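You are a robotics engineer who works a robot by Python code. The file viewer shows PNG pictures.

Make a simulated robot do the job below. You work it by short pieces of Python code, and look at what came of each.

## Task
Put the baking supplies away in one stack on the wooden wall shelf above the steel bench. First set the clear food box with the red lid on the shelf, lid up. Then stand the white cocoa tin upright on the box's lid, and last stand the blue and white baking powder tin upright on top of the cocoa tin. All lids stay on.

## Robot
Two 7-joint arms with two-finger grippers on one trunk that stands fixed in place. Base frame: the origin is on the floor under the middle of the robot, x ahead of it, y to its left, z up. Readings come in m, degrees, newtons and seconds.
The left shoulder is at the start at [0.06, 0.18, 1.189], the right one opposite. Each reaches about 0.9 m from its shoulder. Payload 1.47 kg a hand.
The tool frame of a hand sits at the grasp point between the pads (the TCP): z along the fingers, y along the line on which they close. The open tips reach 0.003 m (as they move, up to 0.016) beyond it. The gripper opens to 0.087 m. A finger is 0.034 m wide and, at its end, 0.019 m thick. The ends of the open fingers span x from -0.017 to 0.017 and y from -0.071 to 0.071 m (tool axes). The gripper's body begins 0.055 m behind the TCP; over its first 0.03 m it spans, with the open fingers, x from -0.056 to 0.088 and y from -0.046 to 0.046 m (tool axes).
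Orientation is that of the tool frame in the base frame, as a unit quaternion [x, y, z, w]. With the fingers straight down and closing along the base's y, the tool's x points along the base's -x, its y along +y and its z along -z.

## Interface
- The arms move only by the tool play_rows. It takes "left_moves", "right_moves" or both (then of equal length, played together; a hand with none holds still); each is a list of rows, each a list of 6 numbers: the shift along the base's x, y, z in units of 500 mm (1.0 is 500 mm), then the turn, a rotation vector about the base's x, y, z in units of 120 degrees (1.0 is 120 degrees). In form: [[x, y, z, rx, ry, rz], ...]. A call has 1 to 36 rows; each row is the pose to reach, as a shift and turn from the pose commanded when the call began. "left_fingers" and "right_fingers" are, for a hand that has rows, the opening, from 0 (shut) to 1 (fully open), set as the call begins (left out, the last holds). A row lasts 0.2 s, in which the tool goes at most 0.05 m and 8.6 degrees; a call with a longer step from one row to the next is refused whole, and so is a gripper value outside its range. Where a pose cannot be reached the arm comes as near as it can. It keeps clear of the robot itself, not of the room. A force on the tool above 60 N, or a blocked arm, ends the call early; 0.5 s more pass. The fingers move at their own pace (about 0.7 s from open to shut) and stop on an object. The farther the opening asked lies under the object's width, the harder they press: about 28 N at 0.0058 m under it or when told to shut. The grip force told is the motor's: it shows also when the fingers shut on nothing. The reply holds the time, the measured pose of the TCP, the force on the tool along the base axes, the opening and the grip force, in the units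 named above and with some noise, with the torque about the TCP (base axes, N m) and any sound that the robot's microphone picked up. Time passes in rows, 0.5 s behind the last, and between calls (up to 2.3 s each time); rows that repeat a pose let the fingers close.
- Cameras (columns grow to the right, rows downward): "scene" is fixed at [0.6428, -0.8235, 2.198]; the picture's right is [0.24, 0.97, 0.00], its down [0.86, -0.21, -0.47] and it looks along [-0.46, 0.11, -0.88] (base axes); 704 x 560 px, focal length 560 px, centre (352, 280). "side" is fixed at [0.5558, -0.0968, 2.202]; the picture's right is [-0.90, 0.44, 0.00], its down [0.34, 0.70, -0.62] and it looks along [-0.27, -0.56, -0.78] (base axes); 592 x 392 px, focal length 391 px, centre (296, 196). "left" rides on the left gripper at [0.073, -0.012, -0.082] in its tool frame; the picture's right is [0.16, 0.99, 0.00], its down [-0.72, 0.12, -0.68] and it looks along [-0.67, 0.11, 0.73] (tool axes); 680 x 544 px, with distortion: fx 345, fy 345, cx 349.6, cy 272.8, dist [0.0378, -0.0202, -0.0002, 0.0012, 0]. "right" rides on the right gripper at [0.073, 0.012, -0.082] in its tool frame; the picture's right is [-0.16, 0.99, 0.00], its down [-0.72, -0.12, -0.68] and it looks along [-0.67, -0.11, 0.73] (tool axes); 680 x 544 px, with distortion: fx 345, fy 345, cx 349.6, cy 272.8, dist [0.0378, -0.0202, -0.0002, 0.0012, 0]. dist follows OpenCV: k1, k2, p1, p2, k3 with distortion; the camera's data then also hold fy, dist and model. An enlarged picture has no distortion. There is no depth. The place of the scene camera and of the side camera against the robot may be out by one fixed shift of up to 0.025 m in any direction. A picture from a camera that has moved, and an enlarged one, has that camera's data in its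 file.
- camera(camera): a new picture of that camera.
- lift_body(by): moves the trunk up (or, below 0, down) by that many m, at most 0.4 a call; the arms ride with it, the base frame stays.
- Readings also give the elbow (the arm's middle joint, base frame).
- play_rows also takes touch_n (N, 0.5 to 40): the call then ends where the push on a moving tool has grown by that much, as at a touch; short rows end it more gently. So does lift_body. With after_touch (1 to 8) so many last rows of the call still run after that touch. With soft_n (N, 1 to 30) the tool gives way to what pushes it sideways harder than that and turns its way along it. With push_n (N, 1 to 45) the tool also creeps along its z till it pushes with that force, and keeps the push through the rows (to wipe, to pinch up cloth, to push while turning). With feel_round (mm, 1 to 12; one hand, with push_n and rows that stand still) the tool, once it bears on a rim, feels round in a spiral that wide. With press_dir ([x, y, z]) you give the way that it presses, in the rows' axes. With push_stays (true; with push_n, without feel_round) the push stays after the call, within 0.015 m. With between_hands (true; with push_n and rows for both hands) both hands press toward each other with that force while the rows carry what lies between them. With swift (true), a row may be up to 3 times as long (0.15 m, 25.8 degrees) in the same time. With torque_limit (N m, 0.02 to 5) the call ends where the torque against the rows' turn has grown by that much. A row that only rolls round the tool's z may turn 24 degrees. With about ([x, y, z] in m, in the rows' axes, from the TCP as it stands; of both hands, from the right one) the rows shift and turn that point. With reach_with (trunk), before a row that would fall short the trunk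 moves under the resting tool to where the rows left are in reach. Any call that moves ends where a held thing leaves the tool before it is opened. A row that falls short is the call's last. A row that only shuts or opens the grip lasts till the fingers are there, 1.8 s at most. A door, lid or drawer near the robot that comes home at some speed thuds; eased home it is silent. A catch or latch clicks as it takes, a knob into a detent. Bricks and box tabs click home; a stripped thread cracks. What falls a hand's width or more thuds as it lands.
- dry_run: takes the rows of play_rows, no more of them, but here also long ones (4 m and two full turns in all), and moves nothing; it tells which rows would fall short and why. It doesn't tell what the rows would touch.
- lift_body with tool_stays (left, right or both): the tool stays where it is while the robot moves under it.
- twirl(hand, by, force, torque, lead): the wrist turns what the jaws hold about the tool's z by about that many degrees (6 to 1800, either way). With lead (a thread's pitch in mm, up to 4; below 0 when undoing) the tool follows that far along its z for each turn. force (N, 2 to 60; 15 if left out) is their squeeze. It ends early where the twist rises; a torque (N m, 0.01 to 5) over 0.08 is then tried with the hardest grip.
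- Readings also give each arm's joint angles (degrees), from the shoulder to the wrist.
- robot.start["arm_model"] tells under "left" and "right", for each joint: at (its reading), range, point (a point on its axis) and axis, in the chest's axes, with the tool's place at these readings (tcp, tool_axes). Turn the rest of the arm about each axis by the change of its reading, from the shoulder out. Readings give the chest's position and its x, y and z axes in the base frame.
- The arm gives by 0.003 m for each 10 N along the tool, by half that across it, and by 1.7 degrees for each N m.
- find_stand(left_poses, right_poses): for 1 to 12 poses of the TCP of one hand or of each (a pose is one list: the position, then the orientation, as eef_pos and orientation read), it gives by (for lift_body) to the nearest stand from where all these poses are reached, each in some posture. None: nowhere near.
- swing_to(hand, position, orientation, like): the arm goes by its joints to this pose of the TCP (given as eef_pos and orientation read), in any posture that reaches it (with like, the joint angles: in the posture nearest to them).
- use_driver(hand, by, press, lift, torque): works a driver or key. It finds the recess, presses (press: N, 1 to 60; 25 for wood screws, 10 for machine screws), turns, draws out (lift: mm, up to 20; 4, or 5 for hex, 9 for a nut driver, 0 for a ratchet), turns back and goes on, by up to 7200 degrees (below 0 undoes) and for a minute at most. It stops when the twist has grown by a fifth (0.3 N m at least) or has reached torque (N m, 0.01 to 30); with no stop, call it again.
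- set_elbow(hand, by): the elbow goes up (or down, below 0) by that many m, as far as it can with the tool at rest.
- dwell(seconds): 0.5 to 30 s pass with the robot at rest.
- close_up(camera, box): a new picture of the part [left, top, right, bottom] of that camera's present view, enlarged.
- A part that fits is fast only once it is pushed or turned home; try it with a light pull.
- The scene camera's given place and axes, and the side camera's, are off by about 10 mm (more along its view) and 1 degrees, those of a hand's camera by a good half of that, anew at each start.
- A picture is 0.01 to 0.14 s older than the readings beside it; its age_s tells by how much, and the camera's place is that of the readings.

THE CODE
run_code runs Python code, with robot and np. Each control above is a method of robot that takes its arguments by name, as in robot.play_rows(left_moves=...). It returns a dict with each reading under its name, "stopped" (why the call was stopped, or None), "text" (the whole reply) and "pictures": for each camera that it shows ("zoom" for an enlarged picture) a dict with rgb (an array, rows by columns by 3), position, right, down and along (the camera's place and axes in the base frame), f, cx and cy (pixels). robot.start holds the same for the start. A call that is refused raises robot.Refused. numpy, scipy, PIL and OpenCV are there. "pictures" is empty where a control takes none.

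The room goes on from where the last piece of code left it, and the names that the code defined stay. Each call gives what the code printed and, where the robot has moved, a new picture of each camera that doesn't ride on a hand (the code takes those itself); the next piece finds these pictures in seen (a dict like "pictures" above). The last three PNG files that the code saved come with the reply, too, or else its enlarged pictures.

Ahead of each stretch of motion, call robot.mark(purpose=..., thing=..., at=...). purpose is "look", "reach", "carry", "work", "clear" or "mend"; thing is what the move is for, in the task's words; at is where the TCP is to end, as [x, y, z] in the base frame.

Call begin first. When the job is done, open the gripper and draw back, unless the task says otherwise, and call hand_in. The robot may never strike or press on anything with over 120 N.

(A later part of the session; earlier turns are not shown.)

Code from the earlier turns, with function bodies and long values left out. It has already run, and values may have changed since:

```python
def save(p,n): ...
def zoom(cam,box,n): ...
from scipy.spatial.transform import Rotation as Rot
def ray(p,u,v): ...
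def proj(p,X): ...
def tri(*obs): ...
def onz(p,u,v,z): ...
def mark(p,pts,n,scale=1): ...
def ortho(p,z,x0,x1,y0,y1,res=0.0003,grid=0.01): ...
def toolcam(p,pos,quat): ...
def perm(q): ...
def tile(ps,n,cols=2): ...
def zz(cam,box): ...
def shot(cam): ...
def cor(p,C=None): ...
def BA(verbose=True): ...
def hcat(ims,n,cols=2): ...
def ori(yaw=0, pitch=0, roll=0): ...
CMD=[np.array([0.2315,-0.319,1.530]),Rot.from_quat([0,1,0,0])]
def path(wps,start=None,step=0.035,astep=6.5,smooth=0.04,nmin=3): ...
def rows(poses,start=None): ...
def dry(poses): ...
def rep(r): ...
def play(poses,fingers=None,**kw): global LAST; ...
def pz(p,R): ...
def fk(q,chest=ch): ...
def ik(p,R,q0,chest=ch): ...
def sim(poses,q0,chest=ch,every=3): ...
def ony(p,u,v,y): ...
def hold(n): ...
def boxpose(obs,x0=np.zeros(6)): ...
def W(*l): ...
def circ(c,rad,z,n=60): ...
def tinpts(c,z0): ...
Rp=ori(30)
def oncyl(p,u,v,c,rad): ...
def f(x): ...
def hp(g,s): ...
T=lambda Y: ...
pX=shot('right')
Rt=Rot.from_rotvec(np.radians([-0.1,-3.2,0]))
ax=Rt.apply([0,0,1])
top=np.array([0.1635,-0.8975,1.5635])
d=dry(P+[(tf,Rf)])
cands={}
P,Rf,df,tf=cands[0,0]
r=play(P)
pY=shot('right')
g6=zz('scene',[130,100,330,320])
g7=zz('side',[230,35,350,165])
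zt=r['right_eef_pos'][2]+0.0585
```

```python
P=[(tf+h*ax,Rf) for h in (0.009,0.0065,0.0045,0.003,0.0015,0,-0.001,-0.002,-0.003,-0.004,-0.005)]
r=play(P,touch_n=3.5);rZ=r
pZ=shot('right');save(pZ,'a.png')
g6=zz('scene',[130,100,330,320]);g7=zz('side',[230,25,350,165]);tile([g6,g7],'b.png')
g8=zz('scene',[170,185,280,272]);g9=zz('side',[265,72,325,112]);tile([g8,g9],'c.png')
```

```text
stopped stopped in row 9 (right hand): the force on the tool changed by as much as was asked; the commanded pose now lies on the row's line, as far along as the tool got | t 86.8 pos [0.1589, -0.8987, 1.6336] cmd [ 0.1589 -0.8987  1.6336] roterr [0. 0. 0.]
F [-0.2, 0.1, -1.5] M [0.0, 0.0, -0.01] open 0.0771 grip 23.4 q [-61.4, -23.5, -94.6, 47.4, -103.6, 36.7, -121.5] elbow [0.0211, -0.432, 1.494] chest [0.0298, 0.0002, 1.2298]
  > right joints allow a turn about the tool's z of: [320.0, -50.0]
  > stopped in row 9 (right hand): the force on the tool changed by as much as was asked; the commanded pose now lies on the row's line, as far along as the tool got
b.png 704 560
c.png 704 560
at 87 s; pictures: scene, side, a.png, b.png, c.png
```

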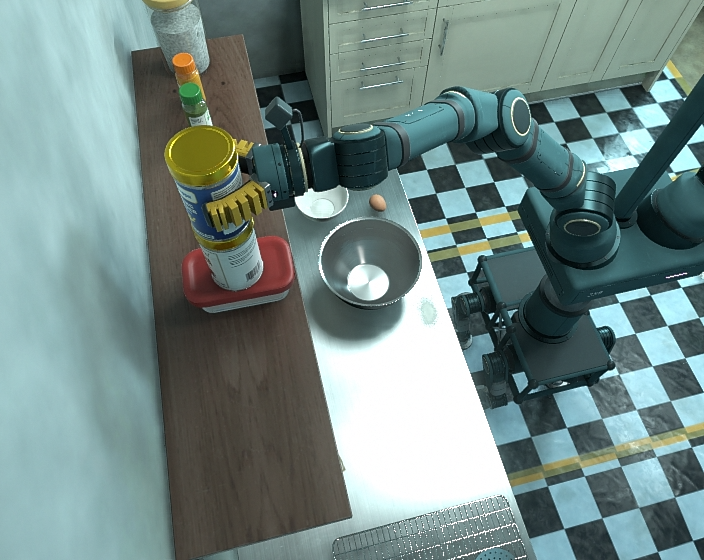

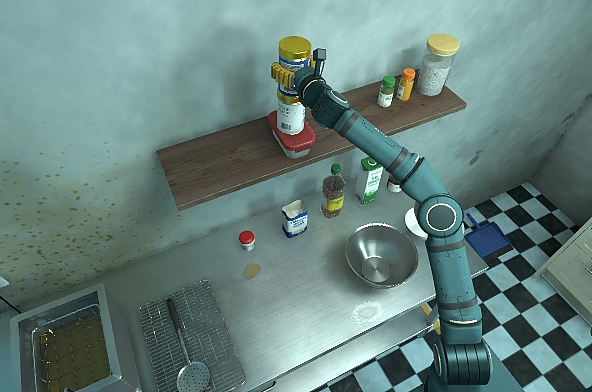

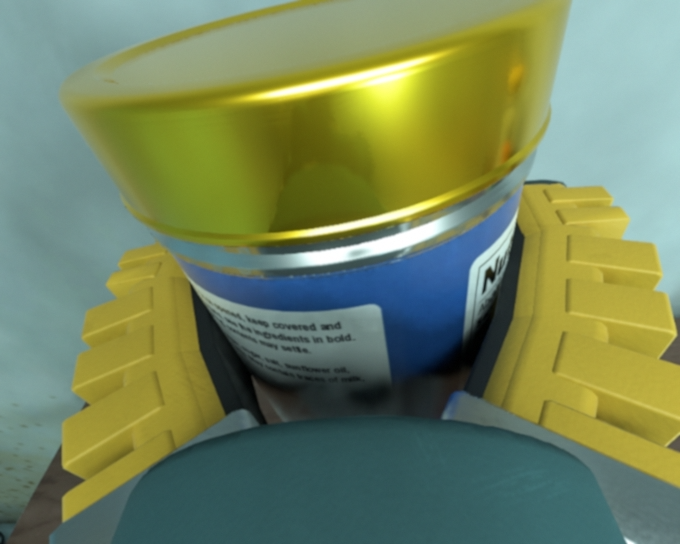

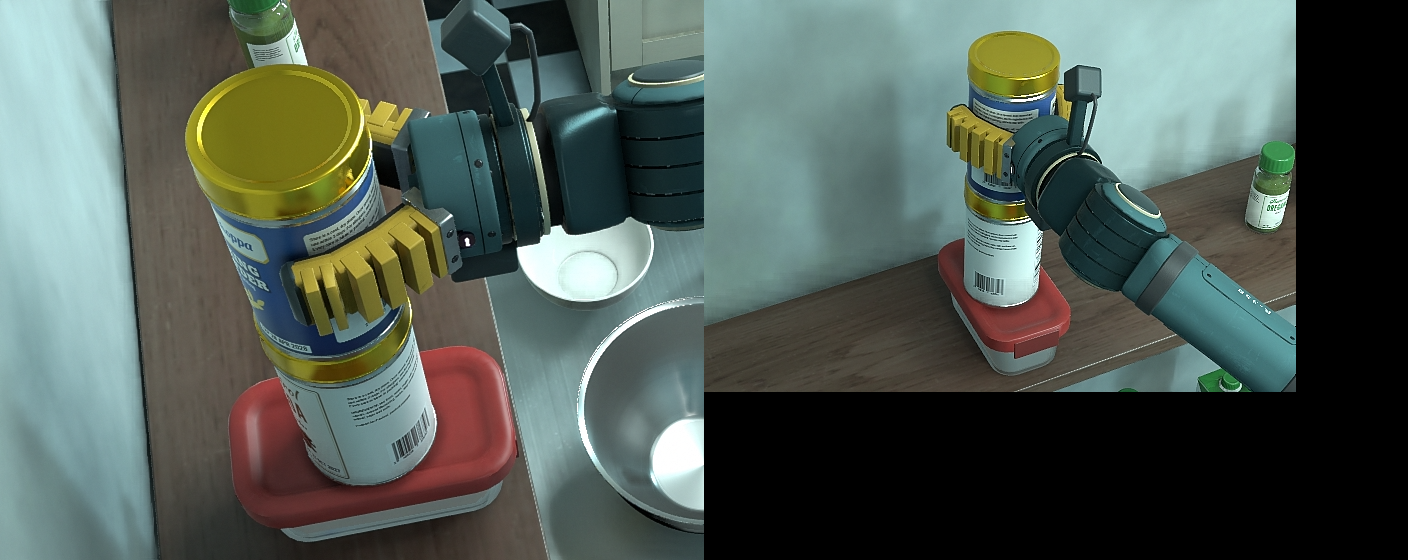

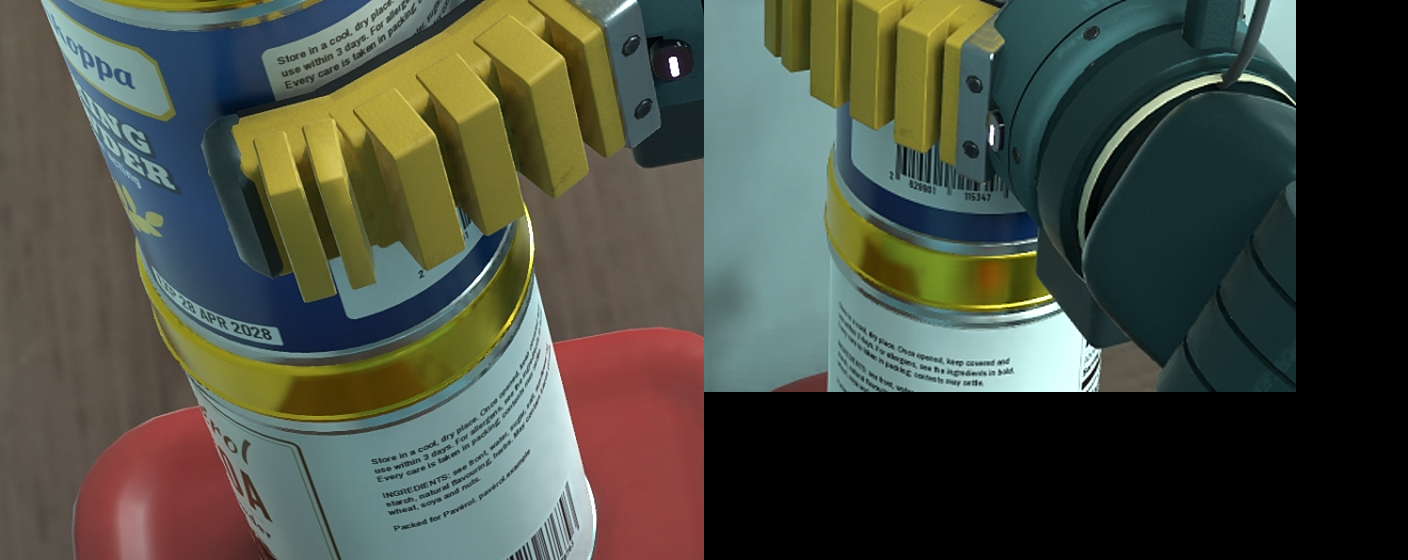

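```python
CMD[0]=tf.copy();CMD[1]=Rf
robot.mark(purpose='clear',thing='blue and white baking powder tin',at=[0.17,-0.68,1.62])
r=play(hold(1),fingers=1.0)
p2=shot('right');tile([pZ,p2],'a.png')
g6=zz('scene',[130,100,330,320]);g7=zz('side',[230,25,350,165]);tile([g6,g7],'b.png')
```

```text
stopped None | t 87.5 pos [0.1612, -0.9001, 1.6335] cmd [ 0.1596 -0.9004  1.6339] roterr [-0.13 -0.12 -0.12]
F [0.4, -1.1, -0.5] M [-0.02, 0.01, 0.02] open 0.0871 grip 0.0 q [-61.6, -23.5, -94.7, 47.3, -103.7, 36.7, -121.5] elbow [0.0236, -0.4359, 1.4891] chest [0.03, 0.0001, 1.2298]
  > right joints allow a turn about the tool's z of: [320.0, -50.0]
a.png 680 544
b.png 704 560
at 87 s; pictures: scene, side, a.png, b.png
```

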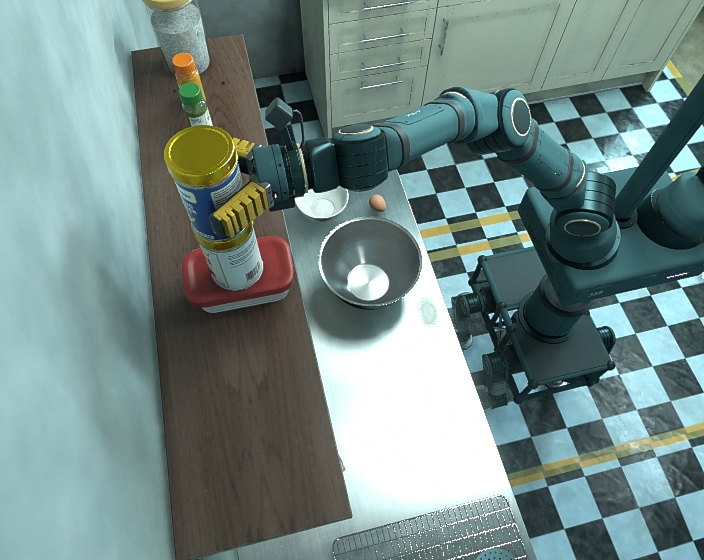

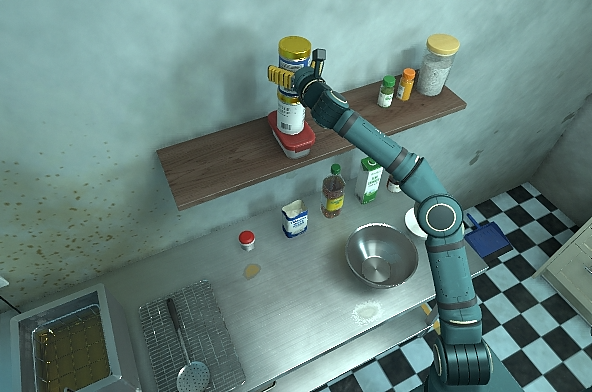

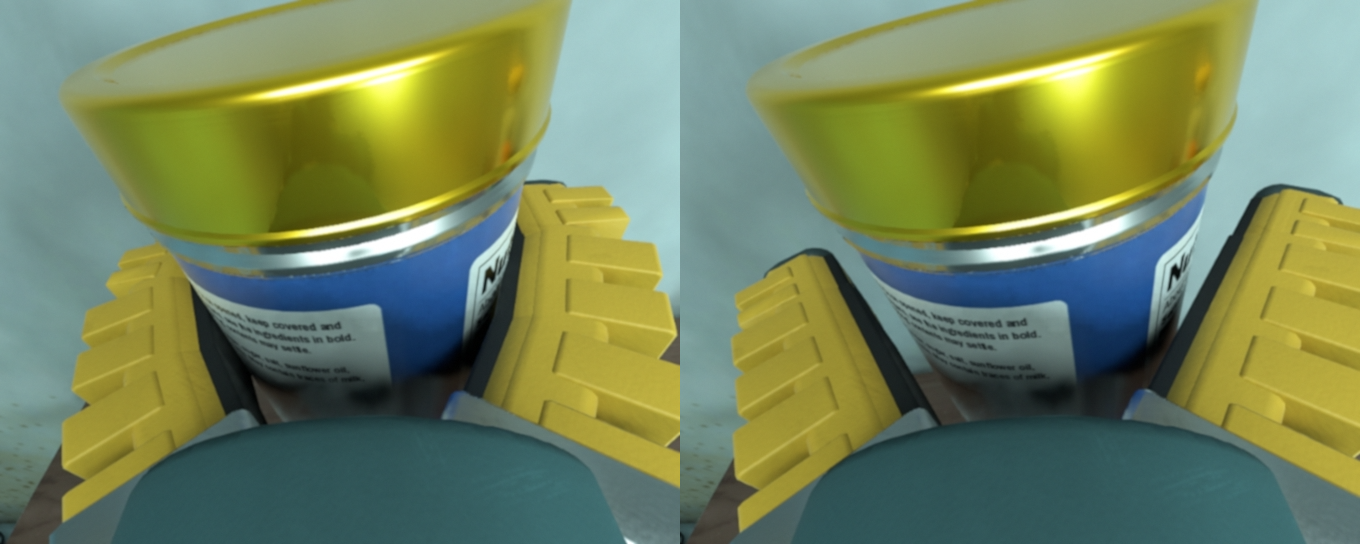

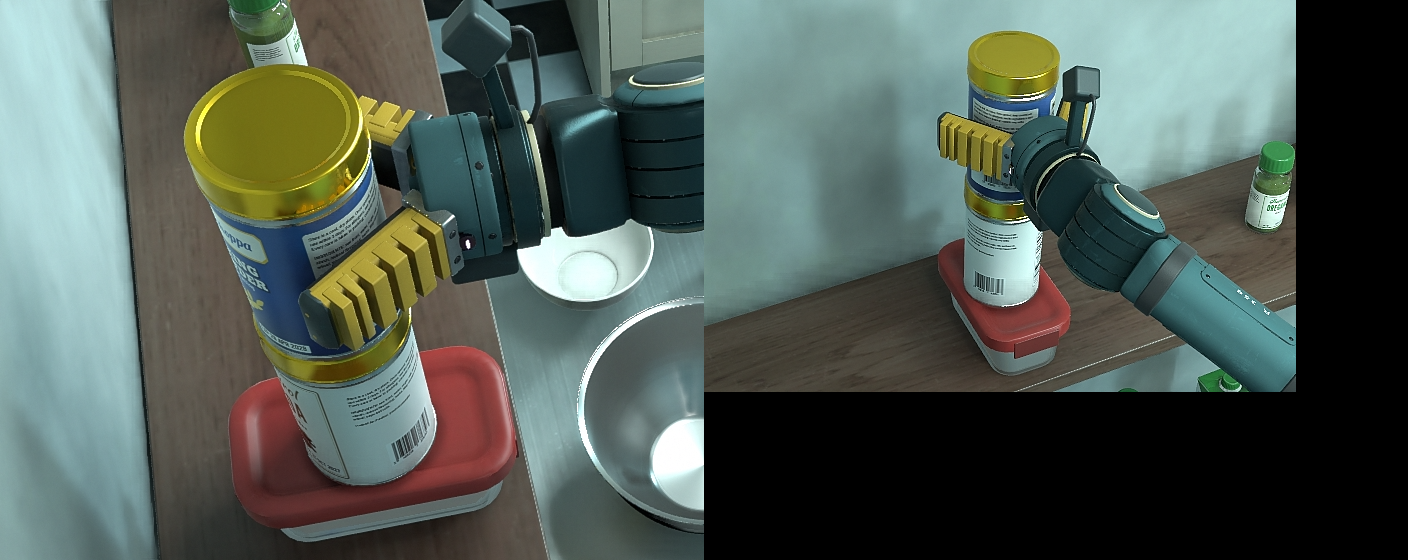

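```python
end=tf-0.20*df
robot.mark(purpose='clear',thing='blue and white baking powder tin',at=[float(v) for v in end])
P=path([(end,Rf)],step=0.025)
d=dry(P);assert 'every row' in d['text']
r=play(P)
p3=shot('right');save(p3,'a.png')
g6=zz('scene',[130,100,330,320]);g7=zz('side',[230,25,350,165]);tile([g6,g7],'b.png')
```

```text
every row is in reach
stopped None | t 89.8 pos [0.1587, -0.6997, 1.6341] cmd [ 0.1596 -0.7004  1.6335] roterr [-0.07  0.05 -0.06]
F [0.2, -0.1, 0.5] M [-0.02, 0.02, 0.0] open 0.0871 grip 0.2 q [-4.7, -31.8, -28.1, 95.2, -116.5, 59.4, -101.8] elbow [-0.1035, -0.322, 1.5237] chest [0.0295, -0.0002, 1.2297]
  > right joints allow a turn about the tool's z of: [320.0, -70.0]
b.png 704 560
at 90 s; pictures: scene, side, a.png, b.png
```

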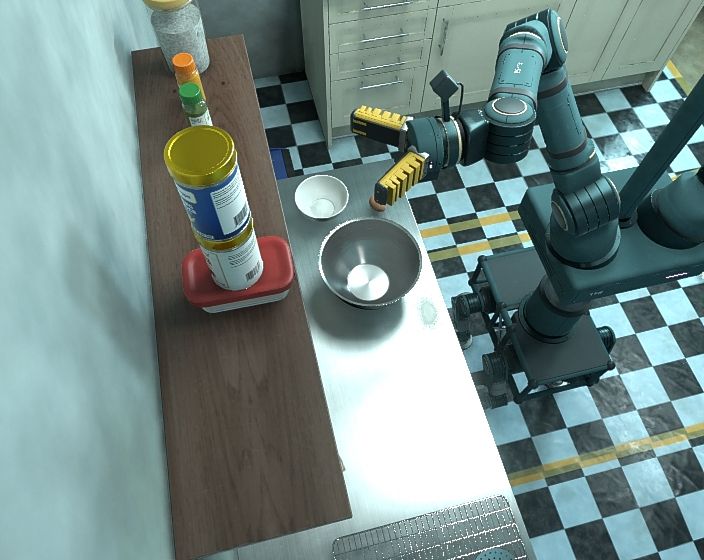

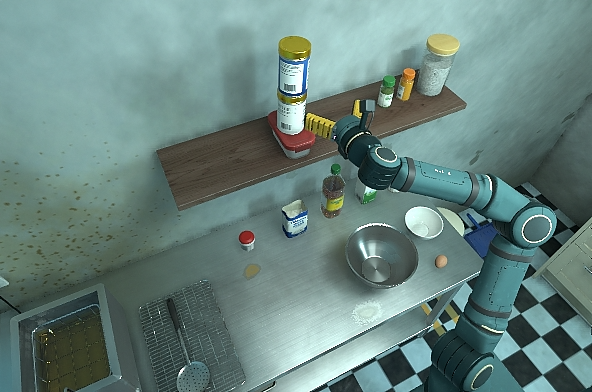

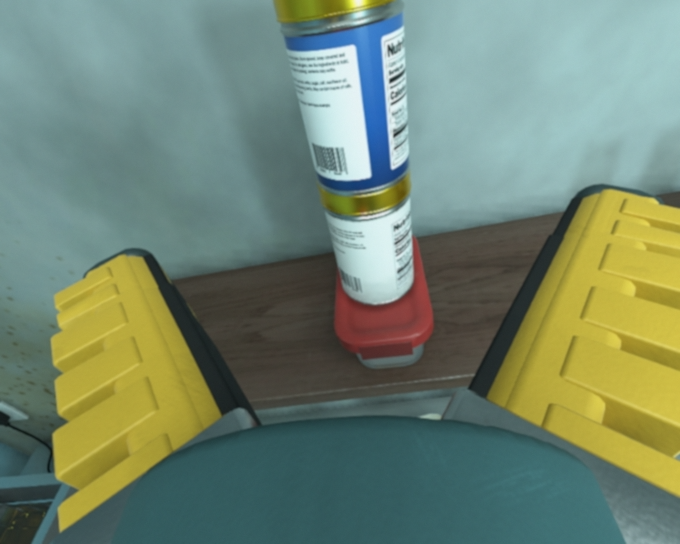

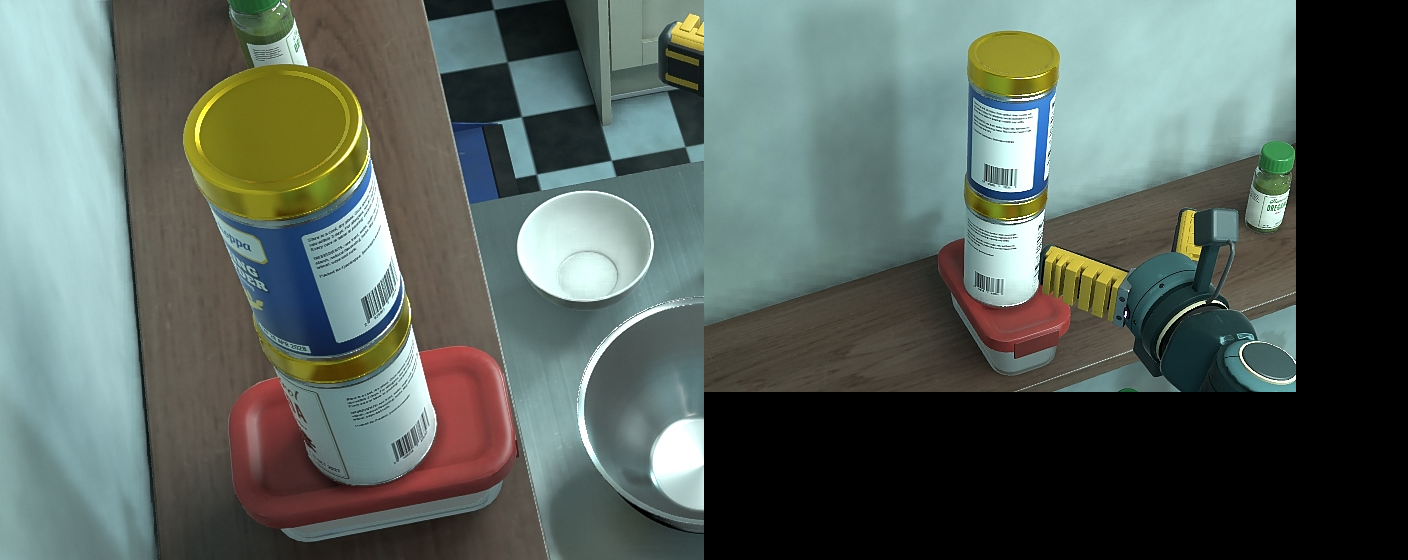

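Request:
hand_in()

```text
Handed in.
```

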